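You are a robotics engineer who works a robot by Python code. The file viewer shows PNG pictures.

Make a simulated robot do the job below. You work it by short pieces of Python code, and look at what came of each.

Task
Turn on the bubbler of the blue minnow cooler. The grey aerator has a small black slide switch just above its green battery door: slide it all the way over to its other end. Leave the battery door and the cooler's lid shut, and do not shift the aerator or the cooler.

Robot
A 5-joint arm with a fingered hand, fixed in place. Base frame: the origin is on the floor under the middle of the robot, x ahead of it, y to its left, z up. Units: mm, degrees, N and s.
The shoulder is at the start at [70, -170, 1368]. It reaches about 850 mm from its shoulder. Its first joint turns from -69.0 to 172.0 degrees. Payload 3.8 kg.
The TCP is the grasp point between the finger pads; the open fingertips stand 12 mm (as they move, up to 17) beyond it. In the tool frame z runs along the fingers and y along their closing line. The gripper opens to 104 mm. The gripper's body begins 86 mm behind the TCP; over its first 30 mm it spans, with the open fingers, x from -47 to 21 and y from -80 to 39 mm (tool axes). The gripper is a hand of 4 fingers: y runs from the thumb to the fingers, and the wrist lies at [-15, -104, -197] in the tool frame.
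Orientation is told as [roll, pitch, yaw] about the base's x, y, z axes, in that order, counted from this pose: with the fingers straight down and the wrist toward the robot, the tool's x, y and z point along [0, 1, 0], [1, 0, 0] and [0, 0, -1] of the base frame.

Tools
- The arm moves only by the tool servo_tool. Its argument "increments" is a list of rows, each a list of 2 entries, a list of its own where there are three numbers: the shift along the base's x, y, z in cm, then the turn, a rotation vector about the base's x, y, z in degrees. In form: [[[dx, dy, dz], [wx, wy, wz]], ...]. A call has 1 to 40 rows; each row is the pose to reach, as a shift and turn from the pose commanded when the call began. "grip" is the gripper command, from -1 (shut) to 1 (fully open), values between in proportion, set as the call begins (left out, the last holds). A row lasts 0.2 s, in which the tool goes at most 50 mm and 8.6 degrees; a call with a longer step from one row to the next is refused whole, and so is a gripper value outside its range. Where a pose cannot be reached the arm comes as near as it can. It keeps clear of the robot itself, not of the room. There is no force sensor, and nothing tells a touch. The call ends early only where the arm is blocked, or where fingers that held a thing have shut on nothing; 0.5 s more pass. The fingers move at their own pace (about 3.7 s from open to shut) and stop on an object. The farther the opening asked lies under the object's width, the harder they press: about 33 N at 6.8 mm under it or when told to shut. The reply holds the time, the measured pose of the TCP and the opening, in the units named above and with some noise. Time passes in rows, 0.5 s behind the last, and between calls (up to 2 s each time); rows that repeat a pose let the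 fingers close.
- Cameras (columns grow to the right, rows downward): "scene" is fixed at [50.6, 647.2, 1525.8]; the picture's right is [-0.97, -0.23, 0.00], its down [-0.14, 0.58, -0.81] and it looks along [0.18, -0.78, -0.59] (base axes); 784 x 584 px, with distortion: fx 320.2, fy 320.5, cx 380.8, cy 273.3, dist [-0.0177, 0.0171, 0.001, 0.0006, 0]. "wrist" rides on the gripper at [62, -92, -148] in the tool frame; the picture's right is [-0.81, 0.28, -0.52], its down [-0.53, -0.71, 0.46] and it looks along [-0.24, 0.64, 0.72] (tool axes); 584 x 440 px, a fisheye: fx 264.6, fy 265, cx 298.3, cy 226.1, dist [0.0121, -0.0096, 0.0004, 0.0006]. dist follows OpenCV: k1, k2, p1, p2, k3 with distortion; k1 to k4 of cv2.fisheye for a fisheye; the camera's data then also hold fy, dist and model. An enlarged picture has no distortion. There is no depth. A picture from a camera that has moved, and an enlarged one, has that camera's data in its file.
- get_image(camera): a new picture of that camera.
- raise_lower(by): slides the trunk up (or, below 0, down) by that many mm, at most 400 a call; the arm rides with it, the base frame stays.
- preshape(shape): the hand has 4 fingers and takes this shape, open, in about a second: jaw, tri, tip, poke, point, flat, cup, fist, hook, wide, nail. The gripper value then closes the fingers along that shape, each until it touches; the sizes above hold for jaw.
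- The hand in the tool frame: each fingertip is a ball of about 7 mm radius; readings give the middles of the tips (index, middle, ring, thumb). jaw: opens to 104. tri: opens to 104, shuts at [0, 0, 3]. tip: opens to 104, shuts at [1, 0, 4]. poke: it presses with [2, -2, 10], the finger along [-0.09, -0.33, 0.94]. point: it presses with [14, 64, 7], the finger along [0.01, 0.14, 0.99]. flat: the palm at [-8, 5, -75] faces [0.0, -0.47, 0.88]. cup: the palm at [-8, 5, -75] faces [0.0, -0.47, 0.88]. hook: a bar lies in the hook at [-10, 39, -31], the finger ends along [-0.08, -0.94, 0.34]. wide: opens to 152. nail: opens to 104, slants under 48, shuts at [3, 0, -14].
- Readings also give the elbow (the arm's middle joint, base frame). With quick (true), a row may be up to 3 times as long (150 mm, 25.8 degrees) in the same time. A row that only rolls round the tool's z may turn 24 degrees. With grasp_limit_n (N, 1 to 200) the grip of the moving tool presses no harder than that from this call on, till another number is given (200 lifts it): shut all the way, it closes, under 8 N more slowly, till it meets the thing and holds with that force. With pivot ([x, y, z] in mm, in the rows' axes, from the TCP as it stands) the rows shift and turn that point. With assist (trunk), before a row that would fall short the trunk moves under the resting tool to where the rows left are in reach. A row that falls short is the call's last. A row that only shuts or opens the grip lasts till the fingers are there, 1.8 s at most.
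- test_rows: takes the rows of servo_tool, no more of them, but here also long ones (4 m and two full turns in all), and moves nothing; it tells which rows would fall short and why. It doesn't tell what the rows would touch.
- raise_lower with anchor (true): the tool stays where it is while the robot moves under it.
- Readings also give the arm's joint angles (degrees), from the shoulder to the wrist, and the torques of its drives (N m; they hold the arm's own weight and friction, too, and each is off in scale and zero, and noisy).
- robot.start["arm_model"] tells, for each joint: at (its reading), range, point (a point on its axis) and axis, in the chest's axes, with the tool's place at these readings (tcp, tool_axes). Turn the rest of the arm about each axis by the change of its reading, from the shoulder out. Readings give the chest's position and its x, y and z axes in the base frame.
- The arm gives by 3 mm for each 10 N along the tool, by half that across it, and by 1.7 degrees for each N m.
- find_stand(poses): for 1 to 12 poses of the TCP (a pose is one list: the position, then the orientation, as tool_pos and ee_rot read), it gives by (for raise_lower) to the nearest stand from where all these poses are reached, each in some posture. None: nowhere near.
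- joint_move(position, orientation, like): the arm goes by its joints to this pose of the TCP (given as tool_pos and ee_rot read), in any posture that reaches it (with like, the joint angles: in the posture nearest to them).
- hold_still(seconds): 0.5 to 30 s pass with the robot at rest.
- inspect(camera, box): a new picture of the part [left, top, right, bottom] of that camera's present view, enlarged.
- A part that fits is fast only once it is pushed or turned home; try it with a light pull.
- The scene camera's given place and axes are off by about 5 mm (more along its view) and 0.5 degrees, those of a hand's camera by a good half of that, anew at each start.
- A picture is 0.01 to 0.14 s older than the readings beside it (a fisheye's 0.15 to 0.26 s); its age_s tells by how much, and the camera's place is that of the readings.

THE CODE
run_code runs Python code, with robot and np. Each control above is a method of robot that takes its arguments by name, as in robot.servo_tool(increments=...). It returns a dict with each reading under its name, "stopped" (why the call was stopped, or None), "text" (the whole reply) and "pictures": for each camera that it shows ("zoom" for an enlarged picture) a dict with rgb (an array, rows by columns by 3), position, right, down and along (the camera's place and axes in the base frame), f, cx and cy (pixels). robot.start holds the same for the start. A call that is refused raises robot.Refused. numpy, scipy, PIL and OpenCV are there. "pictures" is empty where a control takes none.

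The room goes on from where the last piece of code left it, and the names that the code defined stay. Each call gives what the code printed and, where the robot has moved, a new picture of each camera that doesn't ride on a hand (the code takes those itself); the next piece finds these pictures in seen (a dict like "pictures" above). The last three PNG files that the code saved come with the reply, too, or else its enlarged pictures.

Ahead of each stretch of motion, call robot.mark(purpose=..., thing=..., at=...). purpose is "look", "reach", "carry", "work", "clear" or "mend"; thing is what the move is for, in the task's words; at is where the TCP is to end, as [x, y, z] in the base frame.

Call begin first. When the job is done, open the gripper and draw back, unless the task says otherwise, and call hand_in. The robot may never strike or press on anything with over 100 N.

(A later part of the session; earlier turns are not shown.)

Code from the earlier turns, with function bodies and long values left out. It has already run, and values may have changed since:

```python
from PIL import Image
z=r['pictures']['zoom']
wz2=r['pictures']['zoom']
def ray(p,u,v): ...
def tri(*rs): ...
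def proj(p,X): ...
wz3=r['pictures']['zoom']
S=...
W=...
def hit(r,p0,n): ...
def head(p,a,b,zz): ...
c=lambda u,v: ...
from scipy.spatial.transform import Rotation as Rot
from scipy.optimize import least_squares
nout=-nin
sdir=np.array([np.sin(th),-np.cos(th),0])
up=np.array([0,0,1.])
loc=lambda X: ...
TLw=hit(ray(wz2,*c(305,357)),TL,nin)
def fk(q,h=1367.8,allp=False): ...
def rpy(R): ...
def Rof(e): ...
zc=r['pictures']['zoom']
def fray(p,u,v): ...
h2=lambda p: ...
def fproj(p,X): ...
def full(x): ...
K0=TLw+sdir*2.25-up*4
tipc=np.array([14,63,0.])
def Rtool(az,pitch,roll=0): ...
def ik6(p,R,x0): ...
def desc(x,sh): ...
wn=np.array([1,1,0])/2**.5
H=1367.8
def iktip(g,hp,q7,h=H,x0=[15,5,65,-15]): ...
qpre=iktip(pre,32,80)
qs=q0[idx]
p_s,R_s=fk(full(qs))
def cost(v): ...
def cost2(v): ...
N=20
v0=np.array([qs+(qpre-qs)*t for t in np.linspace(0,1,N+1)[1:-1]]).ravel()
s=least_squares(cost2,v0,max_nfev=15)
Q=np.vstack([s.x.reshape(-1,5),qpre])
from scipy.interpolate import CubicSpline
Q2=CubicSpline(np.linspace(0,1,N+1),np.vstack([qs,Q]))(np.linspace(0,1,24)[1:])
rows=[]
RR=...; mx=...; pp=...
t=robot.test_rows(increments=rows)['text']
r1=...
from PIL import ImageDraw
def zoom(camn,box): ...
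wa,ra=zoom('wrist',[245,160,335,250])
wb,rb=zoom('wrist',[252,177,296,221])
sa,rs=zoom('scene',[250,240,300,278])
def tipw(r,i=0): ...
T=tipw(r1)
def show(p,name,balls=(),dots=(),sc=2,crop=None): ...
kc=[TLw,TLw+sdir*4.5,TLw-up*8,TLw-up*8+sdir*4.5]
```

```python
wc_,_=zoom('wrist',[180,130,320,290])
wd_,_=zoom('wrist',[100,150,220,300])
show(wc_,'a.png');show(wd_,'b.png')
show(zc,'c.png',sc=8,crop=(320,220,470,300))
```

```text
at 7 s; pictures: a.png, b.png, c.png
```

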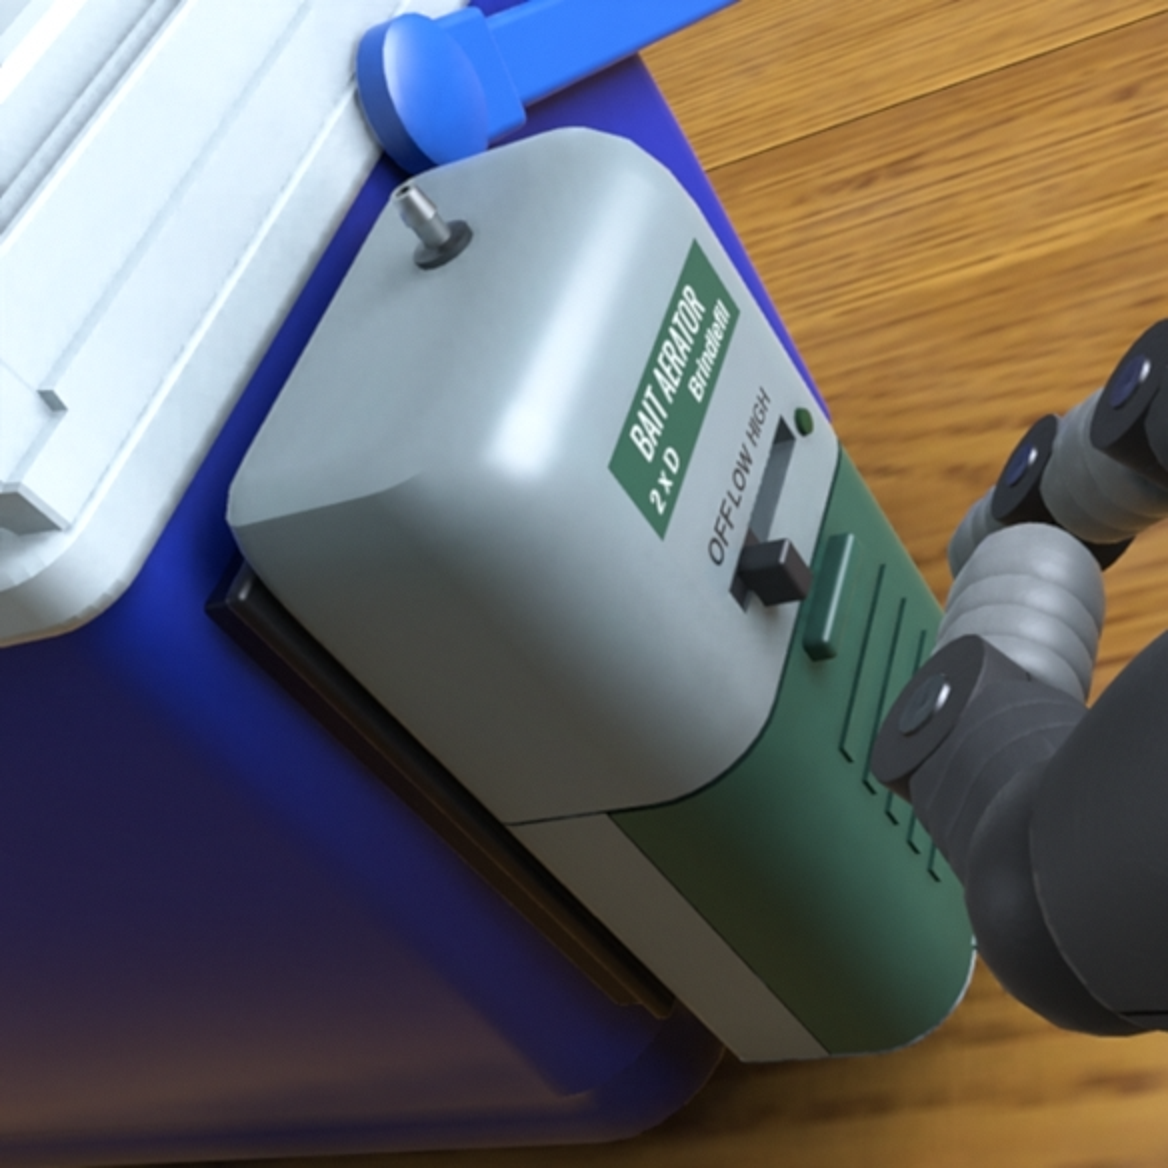

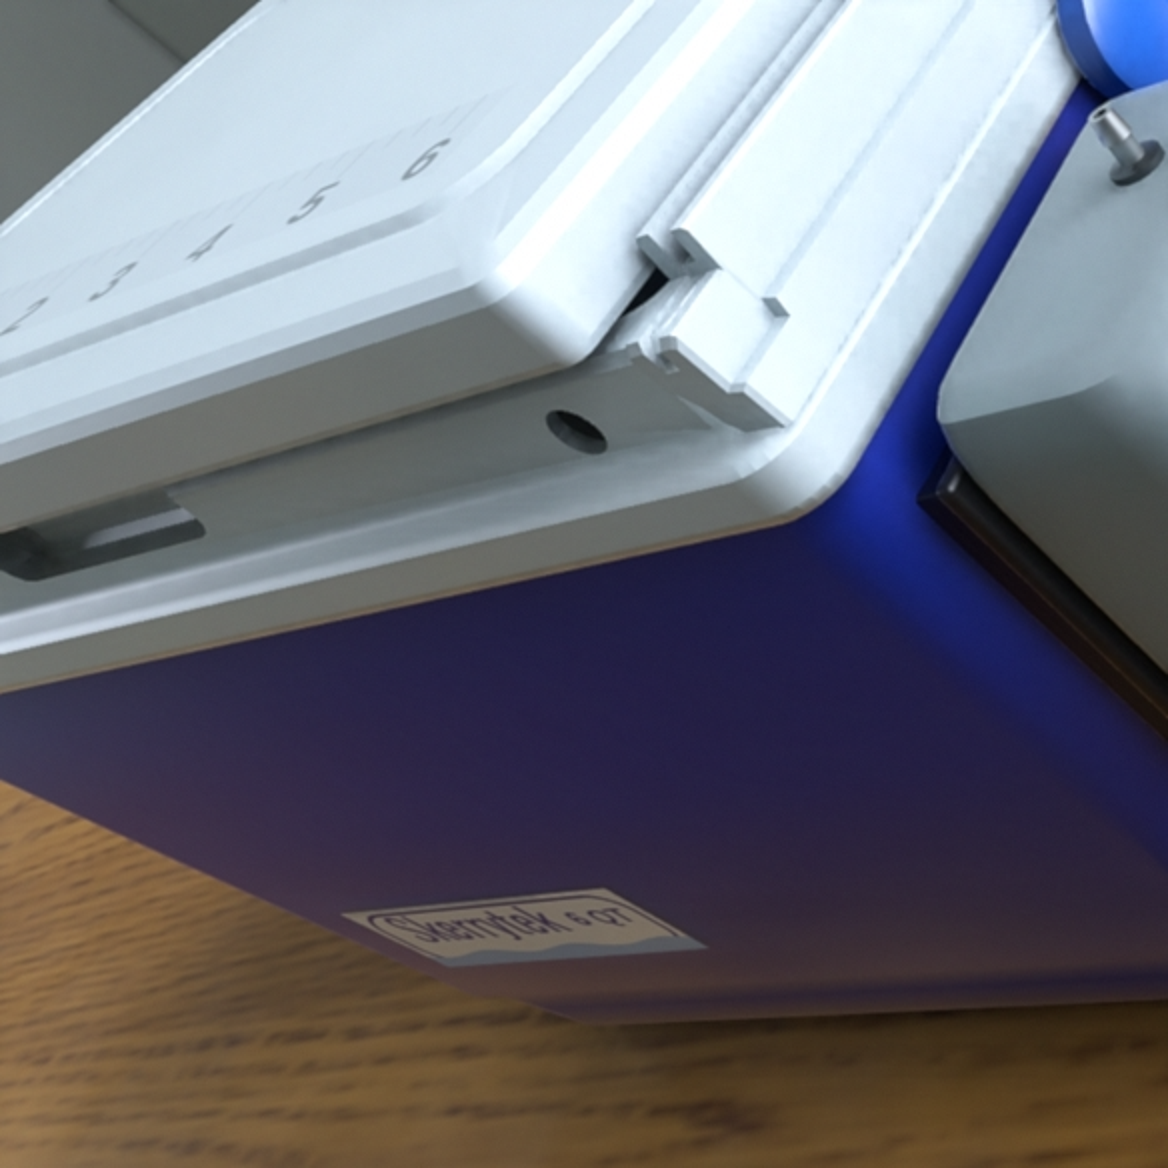

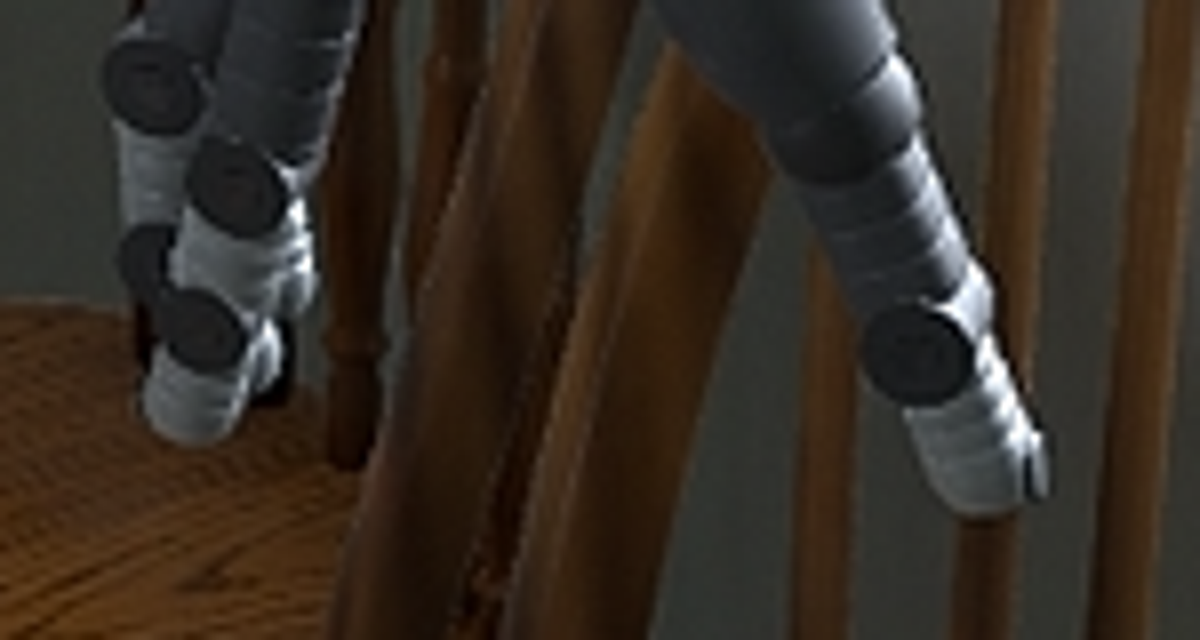

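```python
obs=[]
def O(name,view,p,uv,two=True,sig=1.):
    obs.append((name,view,p,np.array(h2(uv) if two else uv,float),sig))
for nm,a,b in [('lTL',(253,188),(144,432)),('lBL',(226,232),(283,619)),('lBR',(408,256),(477,43)),
  ('sTL',c(178,210),(448,742)),('sBL',c(135,282),(489,800)),('sTR',c(853,293),(578,301)),('sBR',c(803,365),(615,360)),
  ('kTL',c(305,357),(580,672)),('kBL',c(232,475),(642,763)),('kTR',c(393,364),(596,610)),('rBL',c(190,345),(540,781))]:
    O(nm,'w0',wz2,a,False,1.5);O(nm,'w1',wb,b,True,2)
O('lTR','w0',wz2,(433,217),False,1.5);O('lTR','w1',wc_,(696,238))
for nm,uv in dict(kTL=(563,618),kBL=(577,669),kTR=(556,602),noz=(164,217),seam=(387,892),seam2=(235,930)).items(): O(nm,'s',sa,uv,True,2.5)
for nm,a,b in [('noz',(405,31),(403,193)),('seam',(67,237),(607,813)),('seam2',(49,175),(507,824))]:
    O(nm,'w0',wz2,a,False,2);O(nm,'w1',wc_,b)
W1={3:(112,282),4:(208,243),5:(313,203),6:(426,159),7:(577,431),8:(341,914),9:(447,966),10:(607,888),11:(708,947)}
for i in range(12):
    O(f'c{i}','s',z,S[i],False,1.3);O(f'c{i}','w0',wz3,W[i],True,1.)
    if i in W1:O(f'c{i}','w1',wd_,W1[i],True,1.5)
O('i1','s',sa,(811,603),True,2);O('i1','w1',wa,(803,562),True,4);O('t1','w1',wa,(858,640),True,6)
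O('i0','s',zc,(320+191/8-.44,220+398/8-.44),False,1);O('t0','s',zc,(320+978/8-.44,220+467/8-.44),False,1)
# finger joint caps seen by both cameras
O('j1','s',sa,(868,487),True,3);O('j1','w1',wa,(835,393),True,3)
O('j2','s',sa,(1018,375),True,3);O('j2','w1',wa,(1042,234),True,3)
O('j3','s',sa,(966,568),True,3);O('j3','w1',wa,(648,851),True,3)
known={'i1':T,'t1':tipw(r1,3),'i0':tipw(robot.start,0),'t0':tipw(robot.start,3)}
def adj(p,e):
    M=np.array([p['right'],p['down'],p['along']]).T
    M2=M@Rot.from_rotvec(np.radians(e[3:6])).as_matrix()
    q=dict(p);q['position']=p['position']+M@e[:3];q['right'],q['down'],q['along']=M2.T;return q
def solve():
    names=sorted({o[0] for o in obs});views=sorted({o[1] for o in obs if o[1]!='s'})
    X0=[known[n] if n in known else tri(*[ray(o[2],*o[3]) for o in obs if o[0]==n])[0] for n in names]
    nv=len(views)
    def un(v): return v[:6],v[6:12],dict(zip(views,v[12:12+6*nv].reshape(-1,6))),dict(zip(names,v[12+6*nv:].reshape(-1,3)))
    def f(v):
        es,ew,ev,X=un(v);res=[es/[5,5,8,.5,.5,.5],ew/[3,3,4,.3,.3,.3]]+[e/[.3,.3,.3,.05,.05,.05] for e in ev.values()]
        res+=[(X[k]-known[k])/.5 for k in known]
        res+=[(proj(adj(p,es if vw=='s' else ew+ev[vw]),X[n])-uv)/sg for n,vw,p,uv,sg in obs]
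        return np.concatenate(res)
    s=least_squares(f,np.r_[np.zeros(12+6*nv),np.ravel(X0)],loss='soft_l1',f_scale=2)
    rr=s.fun[-2*len(obs):].reshape(-1,2)
    print('rms',rr.std(),[(o[0],o[1],r_.round(1).tolist()) for o,r_ in zip(obs,rr) if np.abs(r_).max()>1.5])
    return un(s.x)
es,ew,ev,X=solve();print(es,ew,ev)
K=(X['kBL']+X['kTR'])/2;print('K',K)
L=lambda Y:np.array([(Y-K)@sdir,(Y-K)@nout,(Y-K)@up])
for n in X:
    if n[0]!='c':print(n,X[n],L(X[n]), X[n]-known[n] if n in known else '')
for a,b in [('lTL','lTR'),('lBL','lBR'),('sTL','sTR'),('c6','c0'),('c10','c8')]:
    d=X[b]-X[a];print(np.degrees(np.arctan2(d[1],d[0])),d[2])
```

```text
rms 0.3397114296763715 [('c10', 'w0', [-0.0, 1.6])]
[ 1.72 -3.08  3.54  0.26  0.42 -0.02] [-2.5   1.86 -5.51  0.02  0.06 -0.06] {'w0': array([ 0.07,  0.01, -0.03,  0.  ,  0.01,  0.02]), 'w1': array([-0.09,  0.  , -0.  , -0.  , -0.01, -0.02])}
K [ 672.51 -221.12  868.28]
i0 [ 458.82 -274.76 1025.52] [-98.34 197.16 157.24] [0.12 0.04 0.02]
i1 [ 650.05 -238.86  865.19] [-1.14 28.6  -3.1 ] [-0.32 -0.32 -0.15]
j1 [ 641.53 -243.23  881.04] [-3.37 37.92 12.76] 
j2 [ 622.11 -250.11  895.76] [-10.78  57.13  27.48] 
j3 [ 606.84 -207.14  897.52] [-53.35  40.76  29.24] 
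kBL [ 671.14 -219.51  864.46] [-2.11 -0.01 -3.82] 
kTL [ 671.09 -219.44  871.95] [-2.19 -0.02  3.67] 
kTR [ 673.87 -222.73  872.1 ] [2.11 0.01 3.82] 
lBL [ 669.99 -208.25  887.65] [-11.4   -6.46  19.37] 
lBR [ 701.9  -242.83  885.97] [35.62 -8.19 17.69] 
lTL [ 668.84 -208.11  901.5 ] [-12.27  -5.68  33.21] 
lTR [ 698.36 -241.89  900.72] [32.6  -6.11 32.43] 
noz [ 709.3  -215.83  925.57] [ 19.93 -31.38  57.29] 
rBL [ 675.54 -215.22  864.97] [-2.5  -6.14 -3.31] 
sBL [ 673.33 -211.89  868.05] [-6.47 -6.63 -0.24] 
sBR [ 694.87 -237.62  868.46] [27.08 -6.24  0.17] 
sTL [ 672.4  -211.77  873.4 ] [-7.16 -6.    5.12] 
sTR [ 694.7  -237.57  873.33] [26.93 -6.14  5.05] 
seam [ 676.39 -180.89  856.74] [-28.02 -29.13 -11.54] 
seam2 [ 690.25 -170.16  856.26] [-27.15 -46.64 -12.03] 
t0 [ 341.77 -280.94 1026.26] [-169.82  290.05  157.98] [-0.03  0.06 -0.14]
t1 [ 617.29 -227.12  887.59] [-31.38  45.83  19.3 ] [0.11 0.2  0.03]
-48.850161971530184 -0.7791753998834565
-47.29816883800688 -1.6822094468408295
-49.156546015804885 -0.0739958732578998
40.46808830622961 -0.23431902952972905
40.54046481249519 -0.3828551986104003
at 7 s; pictures: none, as the robot has not moved
```

```python
tipc=np.array([14,61.4,0.1])
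qcmd=qpre.copy()
def tipq(q):
    p,R=fk(full(q),H);return p+R@tipc
def plan(deltas):
    p0,R0_=fk(full(qcmd),H);t0=tipq(qcmd);rows=[]
    for d in deltas:
        q=iktip(t0+sdir*d[0]+nout*d[1]+up*d[2],32,80,x0=qcmd[:4]);p,R=fk(full(q),H)
        rows.append([((p-p0)/10).tolist(),Rot.from_matrix(R@R0_.T).as_rotvec(degrees=True).tolist()])
    return rows,q,p
def go(deltas,purpose,thing='slide switch of the aerator'):
    global qcmd
    rows,q,p=plan(deltas)
    robot.mark(purpose=purpose,thing=thing,at=[float(x) for x in p])
    r=robot.servo_tool(increments=rows);qcmd=q;print(r['text']);print('tip',L(tipw(r)));return r
cur=L(X['i1']);d=np.array([-13,3.2,0.3])-cur;print(d)
r2=go([d*[.35,.2,.35],d*[.72,.48,.72],d*[.93,.74,.93],d*[1,.92,1],d],'reach')
def look(r):
    w,_=zoom('wrist',[275,165,345,235]);s_,_=zoom('scene',[254,248,286,272])
    kc=[X['kTL'],X['kTR'],X['kBL'],X['sTR'],X['sTL'],X['noz'],X['seam'],X['lBL'],X['lTL']]
    show(adj(w,ew),'a.png',[tipw(r)],kc);show(adj(s_,es),'b.png',[tipw(r)],kc,sc=4,crop=(242,170,542,400))
    return w,s_
w2,s2=look(r2)
```

```text
[-11.86 -25.4    3.4 ]
time_s: 8.2
tool_pos: [618.0, -168.3, 866.6]
ee_rot: [56.2, 8.8, -54.4]
finger_gap: 96.1
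shape: point
fingertips: [[13.9, 61.5, -0.1], [-9.6, -7.4, -56.9], [-24.5, -9.9, -61.9], [17.2, 30.7, -27.7]]
joint angles: [8.2, 3.5, 0.0, 76.1, 0.0, -26.6, 79.8]
joint torques: [11.07, 1.16, -0.18, 6.36, -0.05, 0.77, -0.07]
elbow: [149.4, -191.2, 1034.6]
joints allow a turn about the tool's z of: [30.0, 0.0]
trunk travel left (down, up): [-820.0, 120.0]
chest position: [0.8, -0.1, 1367.8]
chest axes: [[1.0, 0.0, -0.0001], [0.0, 1.0, 0.0002], [0.0001, -0.0002, 1.0]]
tip [-12.59   4.84   0.38]
at 8 s; pictures: scene, a.png, b.png
```

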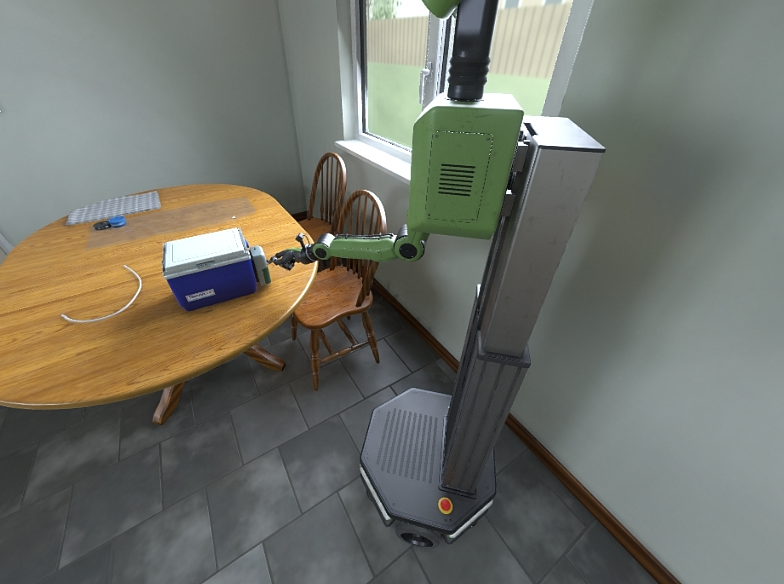

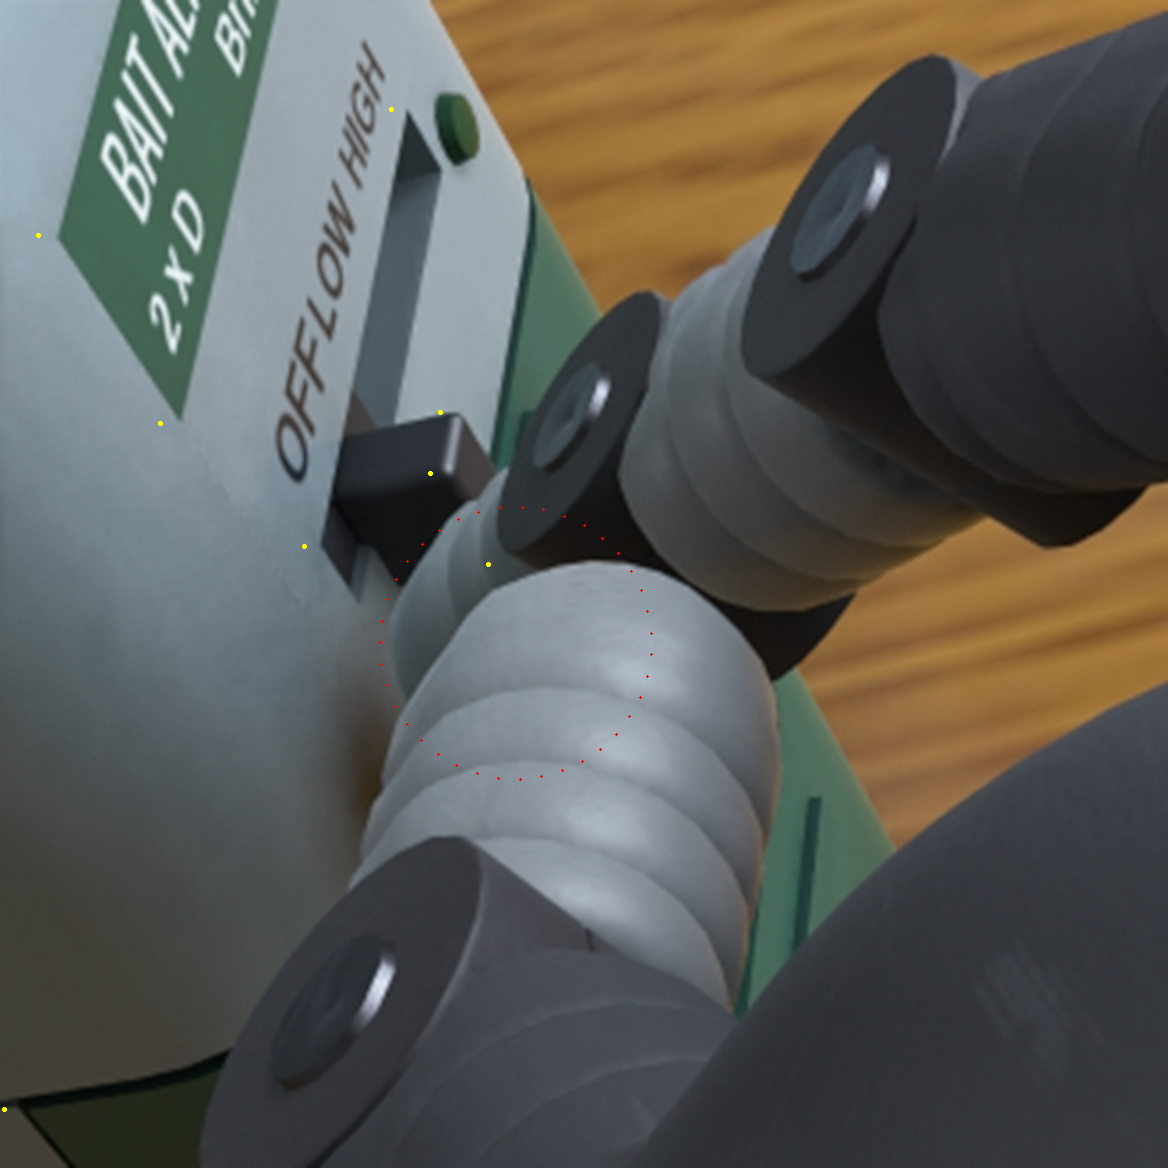

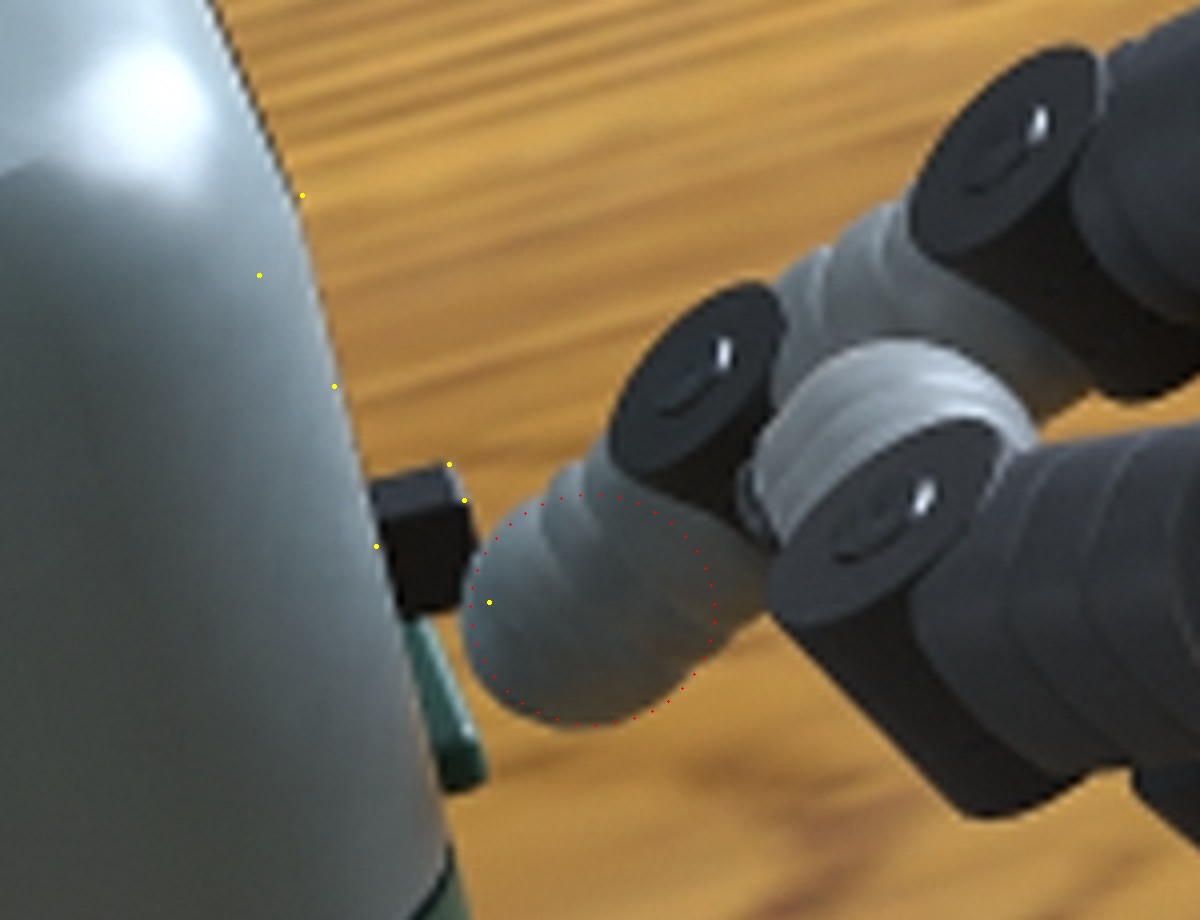

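```python
r3=go([[0.3,-1.8,0],[1.5,-2.7,0],[3.5,-2.7,0],[6,-2.7,0],[9,-2.7,0],[12,-2.7,0],[15,-2.7,0],[18,-2.7,0],[20.5,-2.7,0]],'work')
w3,s3=look(r3)
```

```text
time_s: 10.5
tool_pos: [634.2, -183.1, 865.6]
ee_rot: [55.7, 8.1, -54.9]
finger_gap: 0.0
shape: point
fingertips: [[14.7, 64.1, 0.0], [-9.6, -7.4, -56.9], [-24.5, -9.9, -61.9], [17.2, 30.7, -27.7]]
joint angles: [11.2, 4.8, 0.0, 71.7, 0.0, -24.9, 80.1]
joint torques: [11.74, 2.11, -0.2, 6.58, -0.04, 0.66, -0.02]
elbow: [166.6, -196.6, 1043.6]
joints allow a turn about the tool's z of: [30.0, 0.0]
trunk travel left (down, up): [-820.0, 120.0]
chest position: [0.7, -0.1, 1367.8]
chest axes: [[1.0, 0.0, 0.0], [0.0, 1.0, 0.0001], [0.0, -0.0001, 1.0]]
tip [11.87  2.35  0.31]
at 10 s; pictures: scene, a.png, b.png
```

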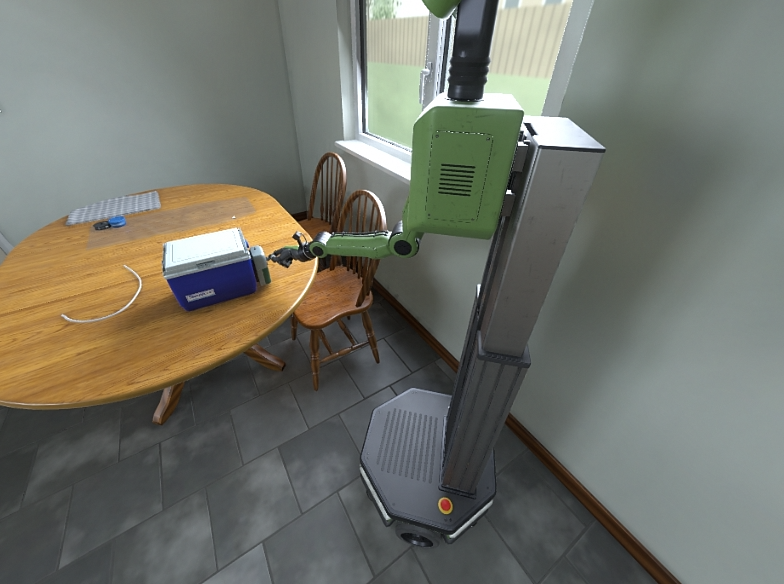

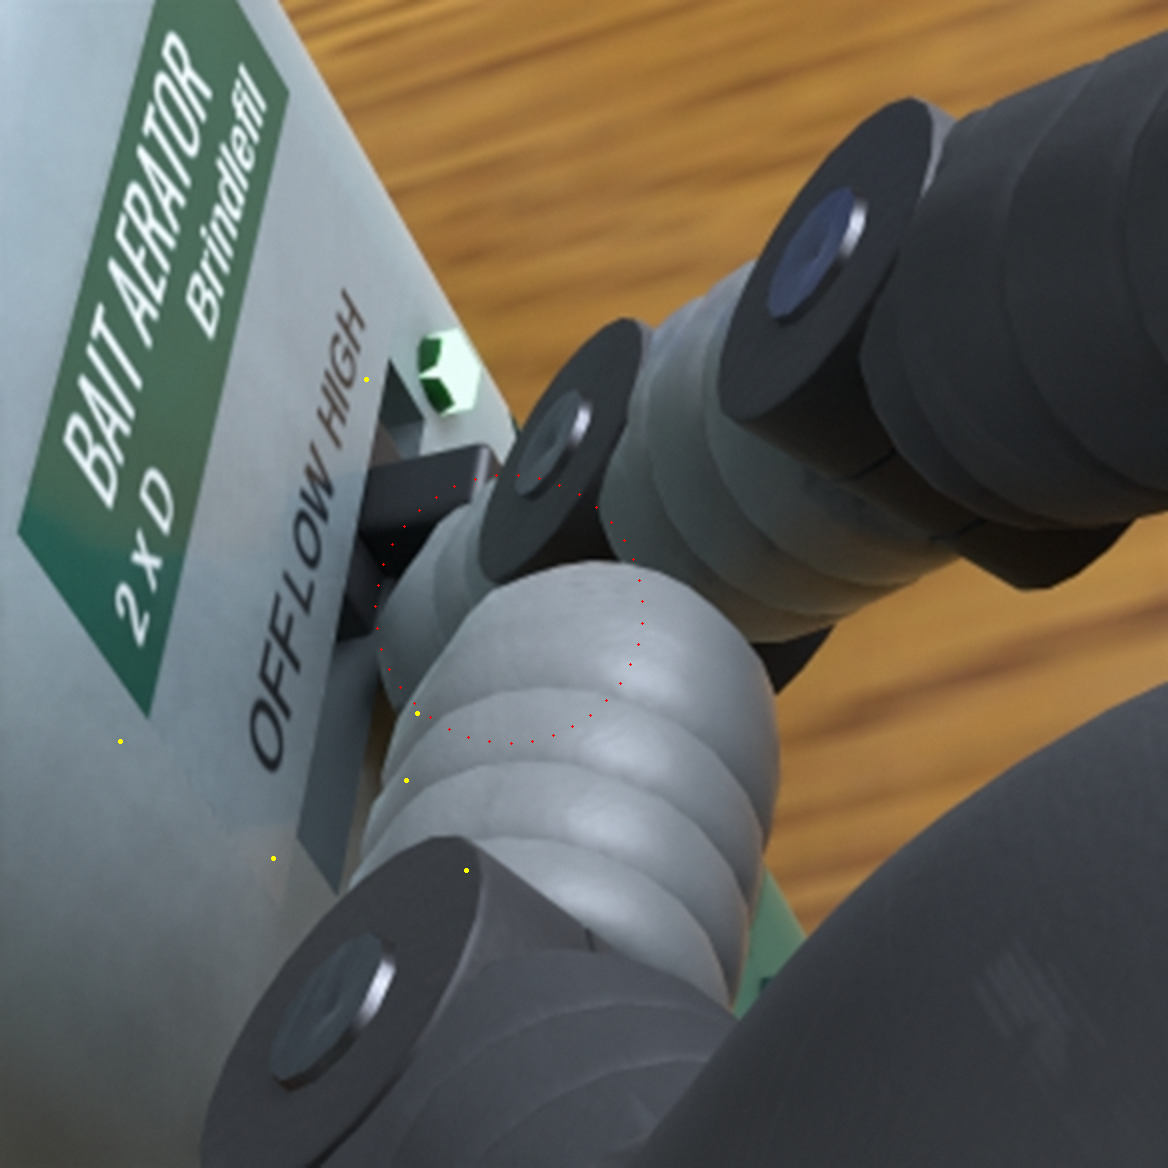

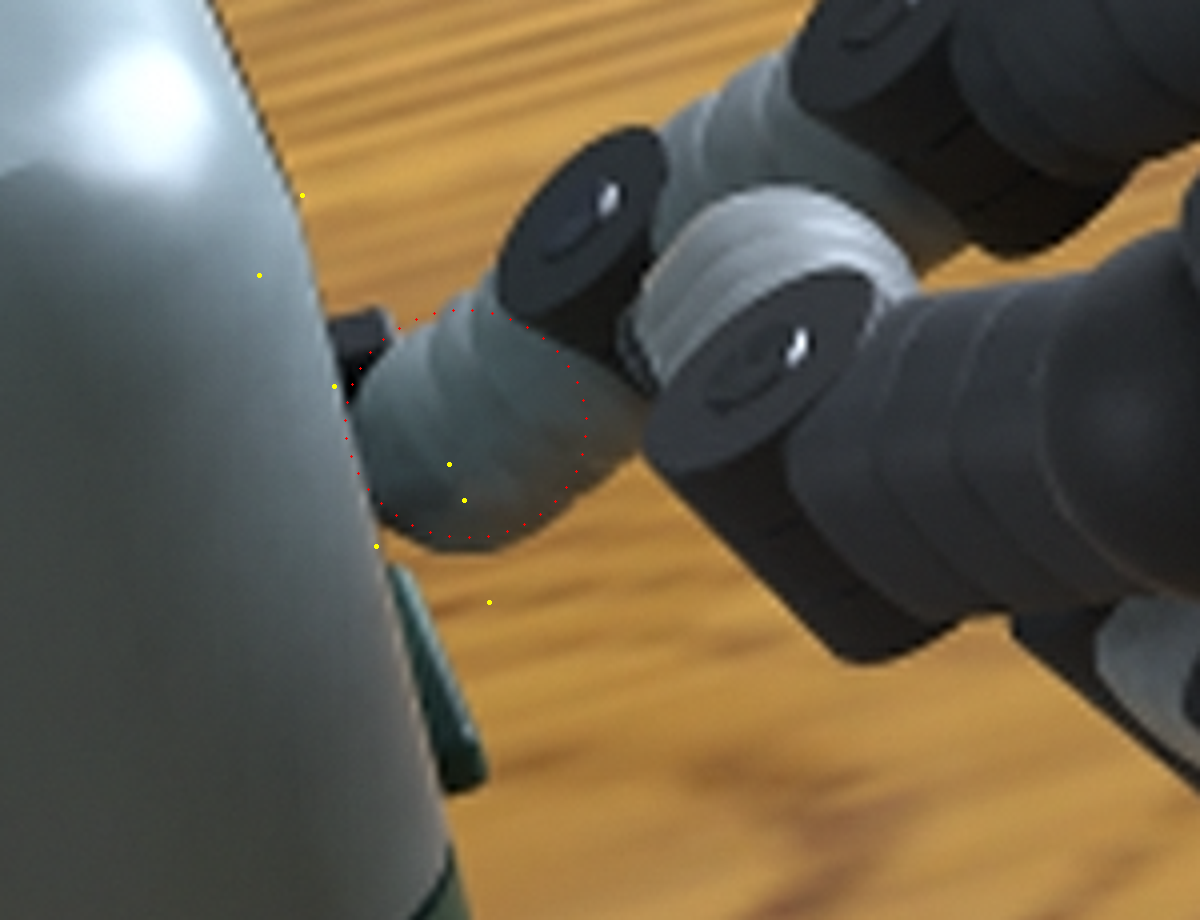

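```python
def along_slot(w,left,right,ptsd):
    p=adj(w,ew)
    def f(e):
        q=dict(p);q['position']=p['position']+e
        return np.r_[proj(q,X['sTL'])-h2(left),proj(q,X['sTR'])-h2(right),e*.5]
    e=least_squares(f,np.zeros(3)).x;q=dict(p);q['position']=p['position']+e
    print('cam shift',e)
    for k,uv in dict(left=left,right=right,**ptsd).items():
        print(k,L(tri(ray(q,*h2(uv)),(X['sTL'],sdir))[0]))
    return q
along_slot(w2,(322,540),(408,112),dict(plR=(354,392),rL=(332,497),rR=(344,437)))
along_slot(w3,(297,837),(389,358),dict(plL=(336,642),plR=(378,422),rL=(357,532),rR=(368,468)))
w3b,_=zoom('wrist',[278,178,318,218]);show(w3b,'a.png',sc=4,crop=(130,110,430,480))
```

```text
cam shift [-1.76  1.54  2.13]
left [-7.05 -6.04  5.14]
right [26.63 -6.01  5.13]
plR [ 4.01 -5.98  5.1 ]
rL [-3.89 -6.    5.12]
rR [ 0.58 -6.    5.12]
cam shift [ 0.86  1.42 -0.66]
left [-7.18 -6.01  5.12]
right [26.82 -6.02  5.13]
plL [ 5.95 -5.98  5.11]
plR [21.93 -5.99  5.11]
rL [13.77 -5.99  5.11]
rR [18.46 -6.02  5.13]
at 10 s; pictures: a.png
```

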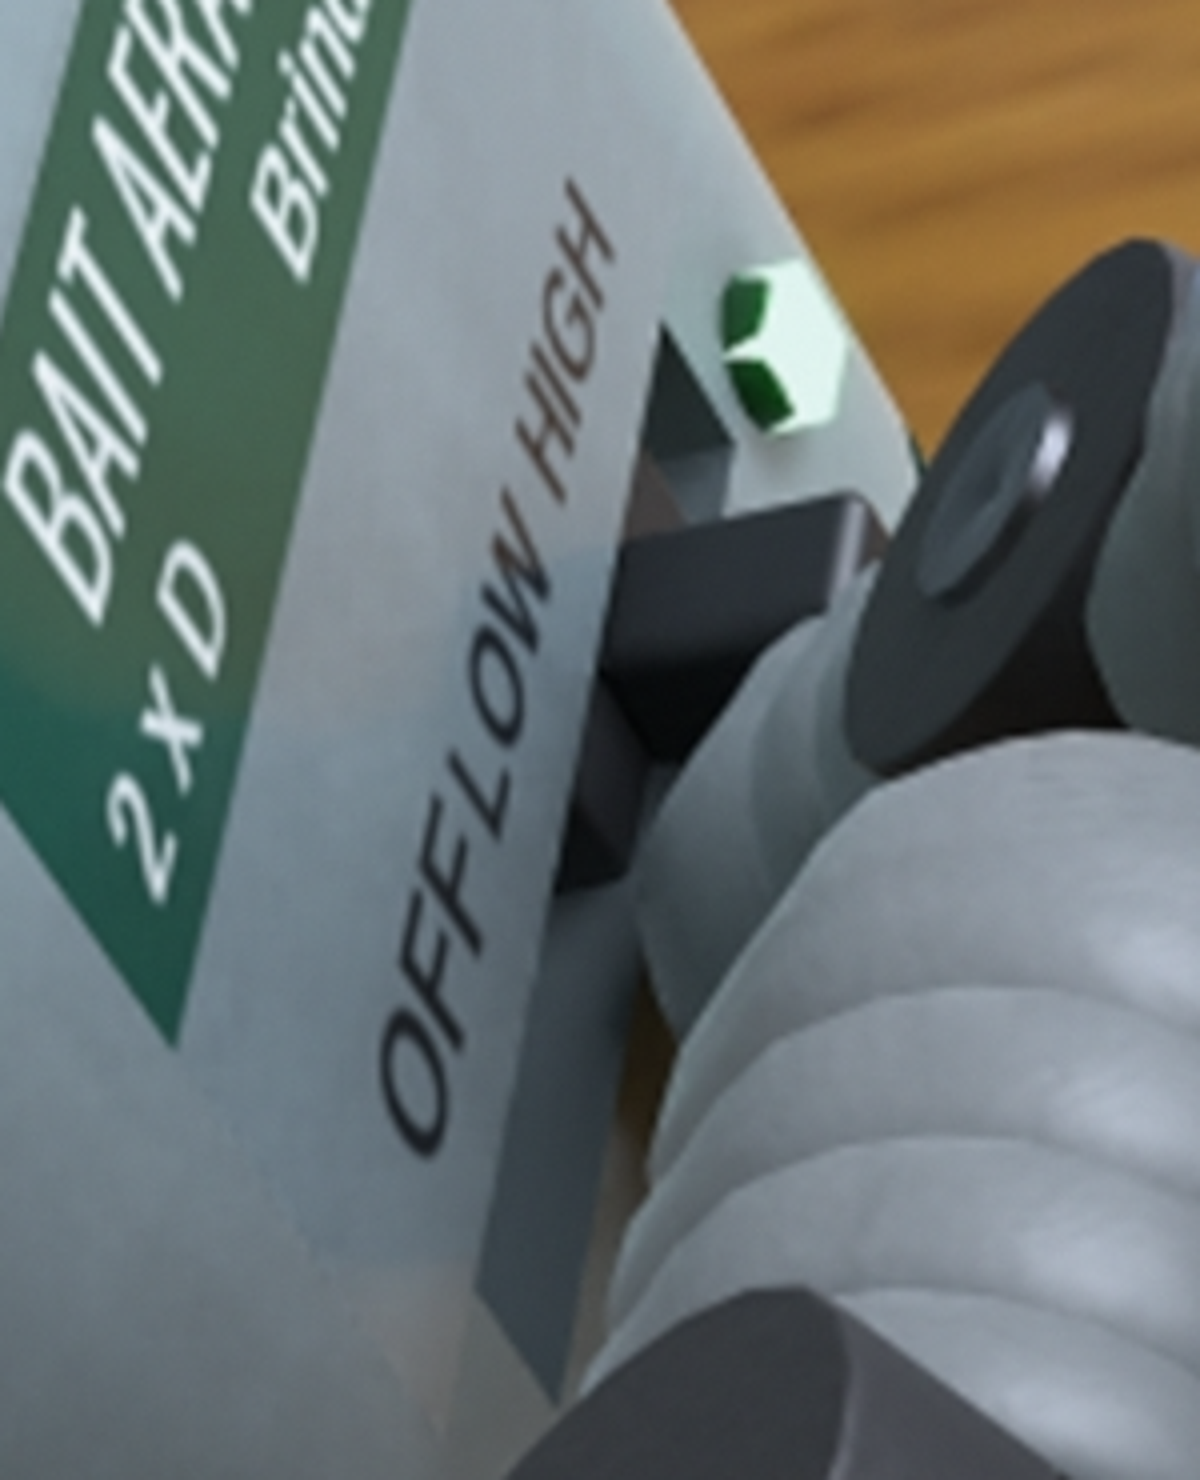

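```python
r4=go([[1.6,0,0],[3.2,0,0],[4.6,0,0]],'work')
w4,s4=look(r4)
w4b,_=zoom('wrist',[278,178,318,218]);show(w4b,'c.png',sc=4,crop=(130,130,430,500))
```

```text
time_s: 11.6
tool_pos: [637.5, -185.9, 865.6]
ee_rot: [55.7, 7.9, -55.1]
finger_gap: 96.1
shape: point
fingertips: [[14.5, 60.5, 0.4], [-9.6, -7.4, -56.9], [-24.5, -9.9, -61.9], [17.2, 30.7, -27.7]]
joint angles: [11.7, 5.0, 0.0, 70.9, 0.0, -24.7, 80.3]
joint torques: [12.48, 3.92, -0.23, 6.38, -0.04, 0.8, -0.03]
elbow: [166.6, -199.0, 1041.0]
joints allow a turn about the tool's z of: [30.0, 0.0]
trunk travel left (down, up): [-820.0, 120.0]
chest position: [0.3, 0.1, 1367.8]
chest axes: [[1.0, 0.0001, 0.0003], [-0.0001, 1.0, 0.0], [-0.0003, 0.0, 1.0]]
tip [12.56  1.31  0.64]
at 12 s; pictures: scene, a.png, b.png, c.png
```

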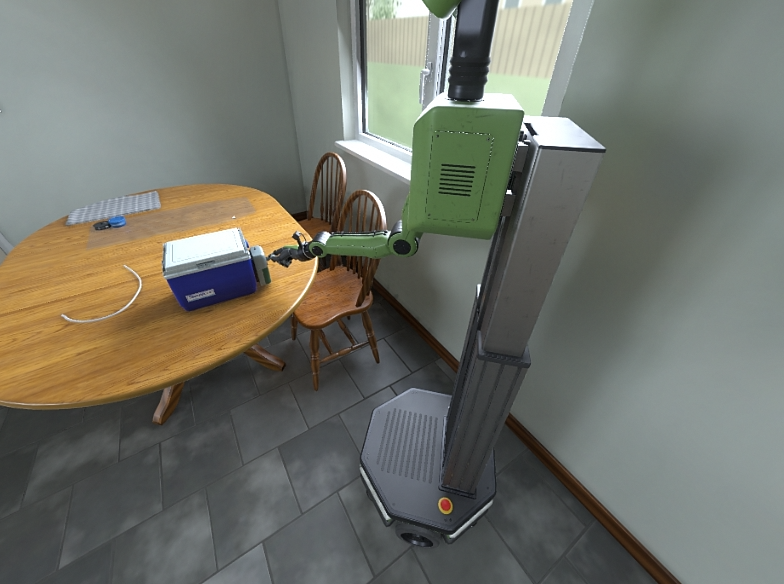

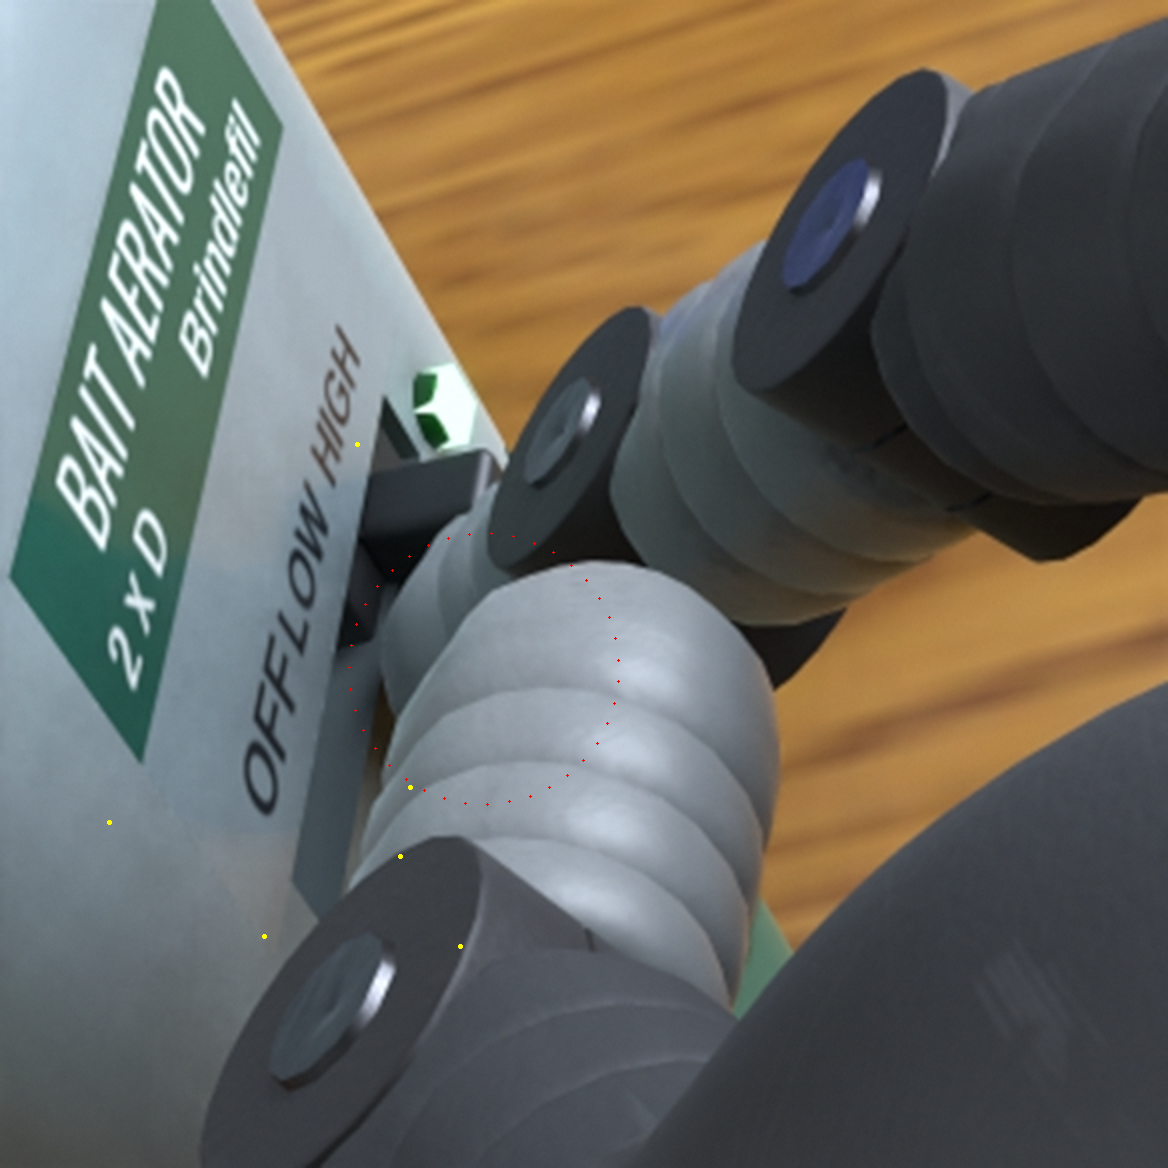

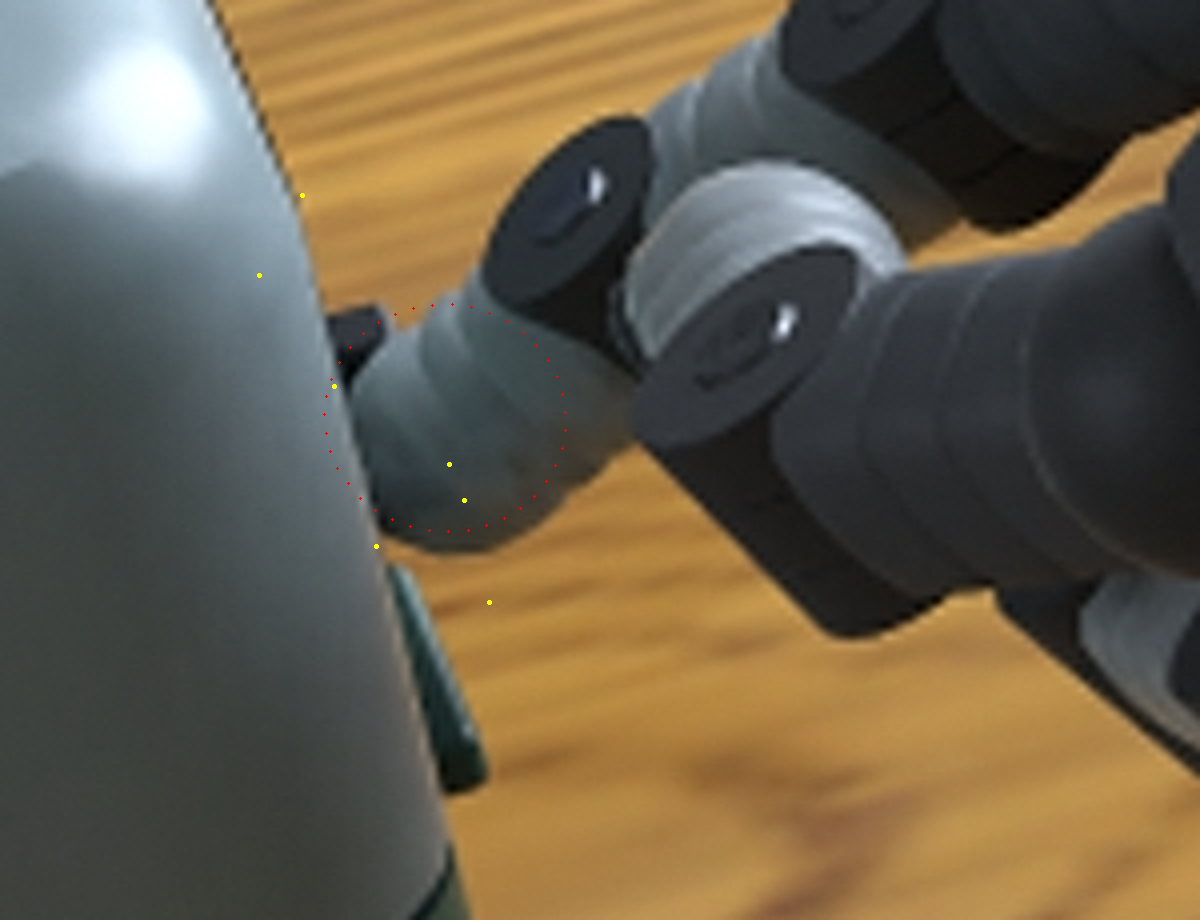

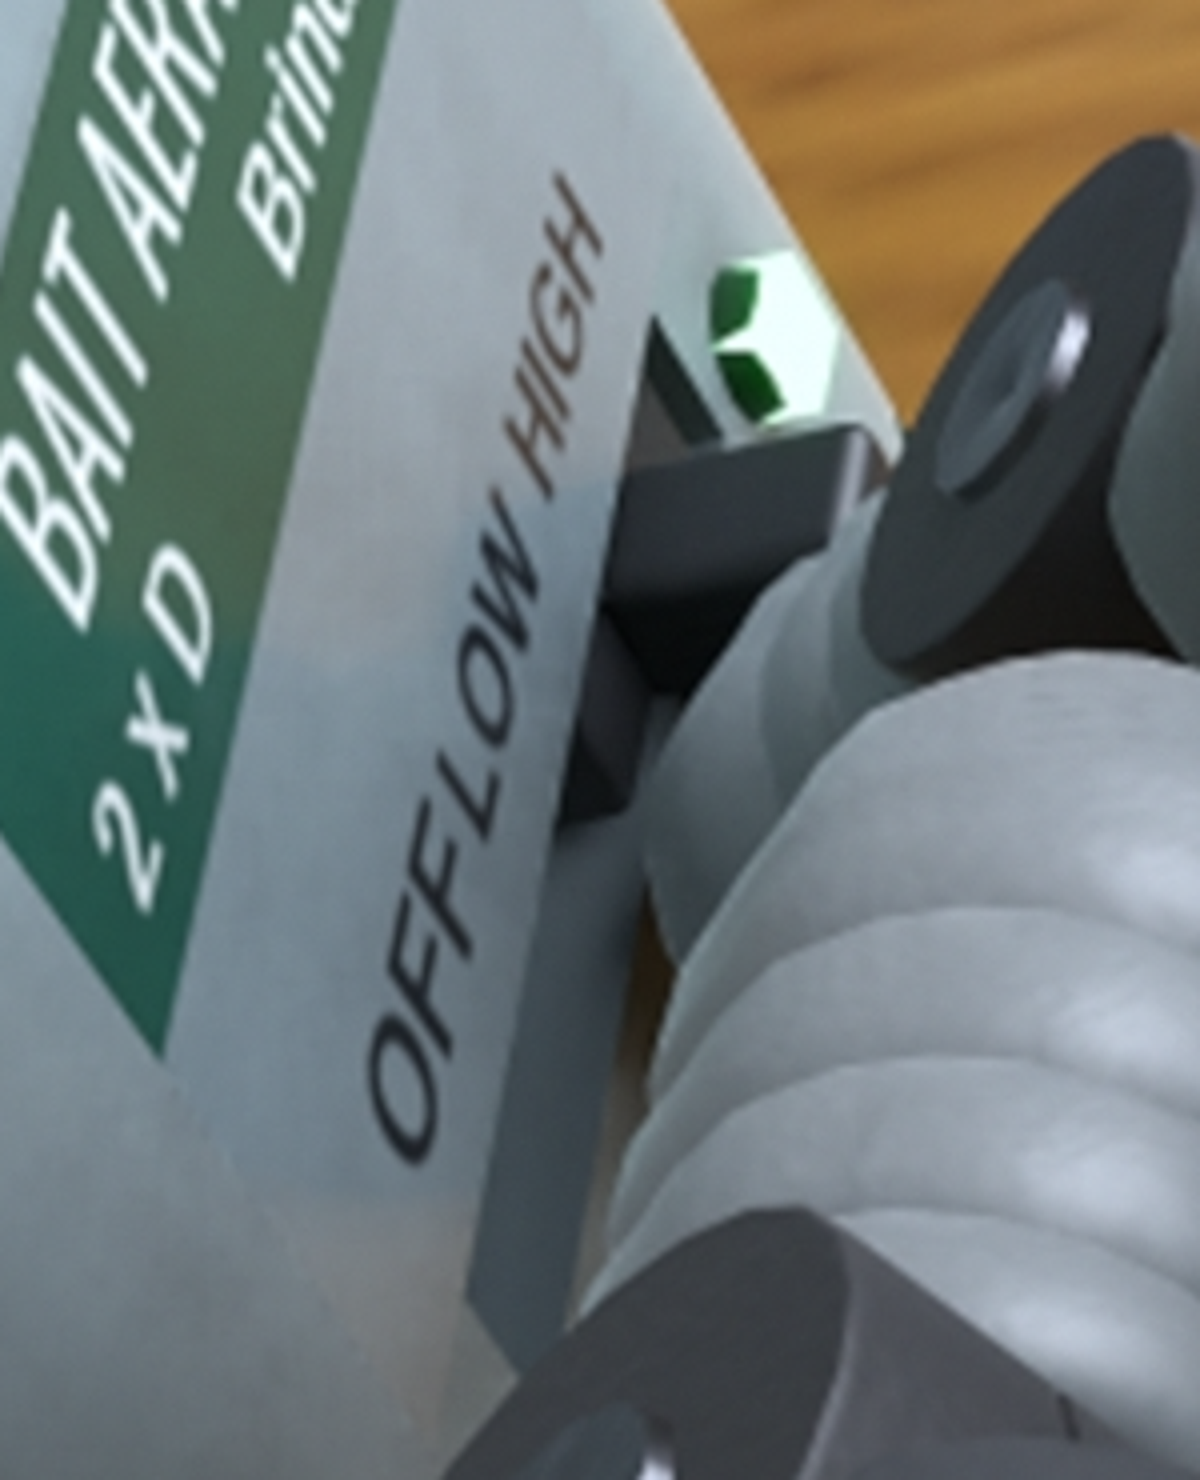

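```python
w5,s5=look(r4)
w5b,_=zoom('wrist',[278,178,318,218]);show(w5b,'c.png',sc=4,crop=(130,130,430,500))
c4=lambda u,v,o=(130,130):((o[0]+(u+.5)/4)*2-.5,(o[1]+(v+.5)/4)*2-.5)
along_slot(w4b,c4(466,1300),c4(654,313),dict(plL=c4(578,717),plR=c4(644,368),rL=c4(601,601),rR=c4(623,474)))
print(seen.keys())
```

```text
cam shift [-0.08  2.79 -1.15]
left [-7.16 -6.03  5.14]
right [26.79 -6.    5.12]
plL [12.14 -6.    5.12]
plR [24.73 -6.    5.12]
rL [16.24 -5.99  5.11]
rR [20.81 -6.01  5.13]
dict_keys(['scene'])
at 12 s; pictures: a.png, b.png, c.png
```

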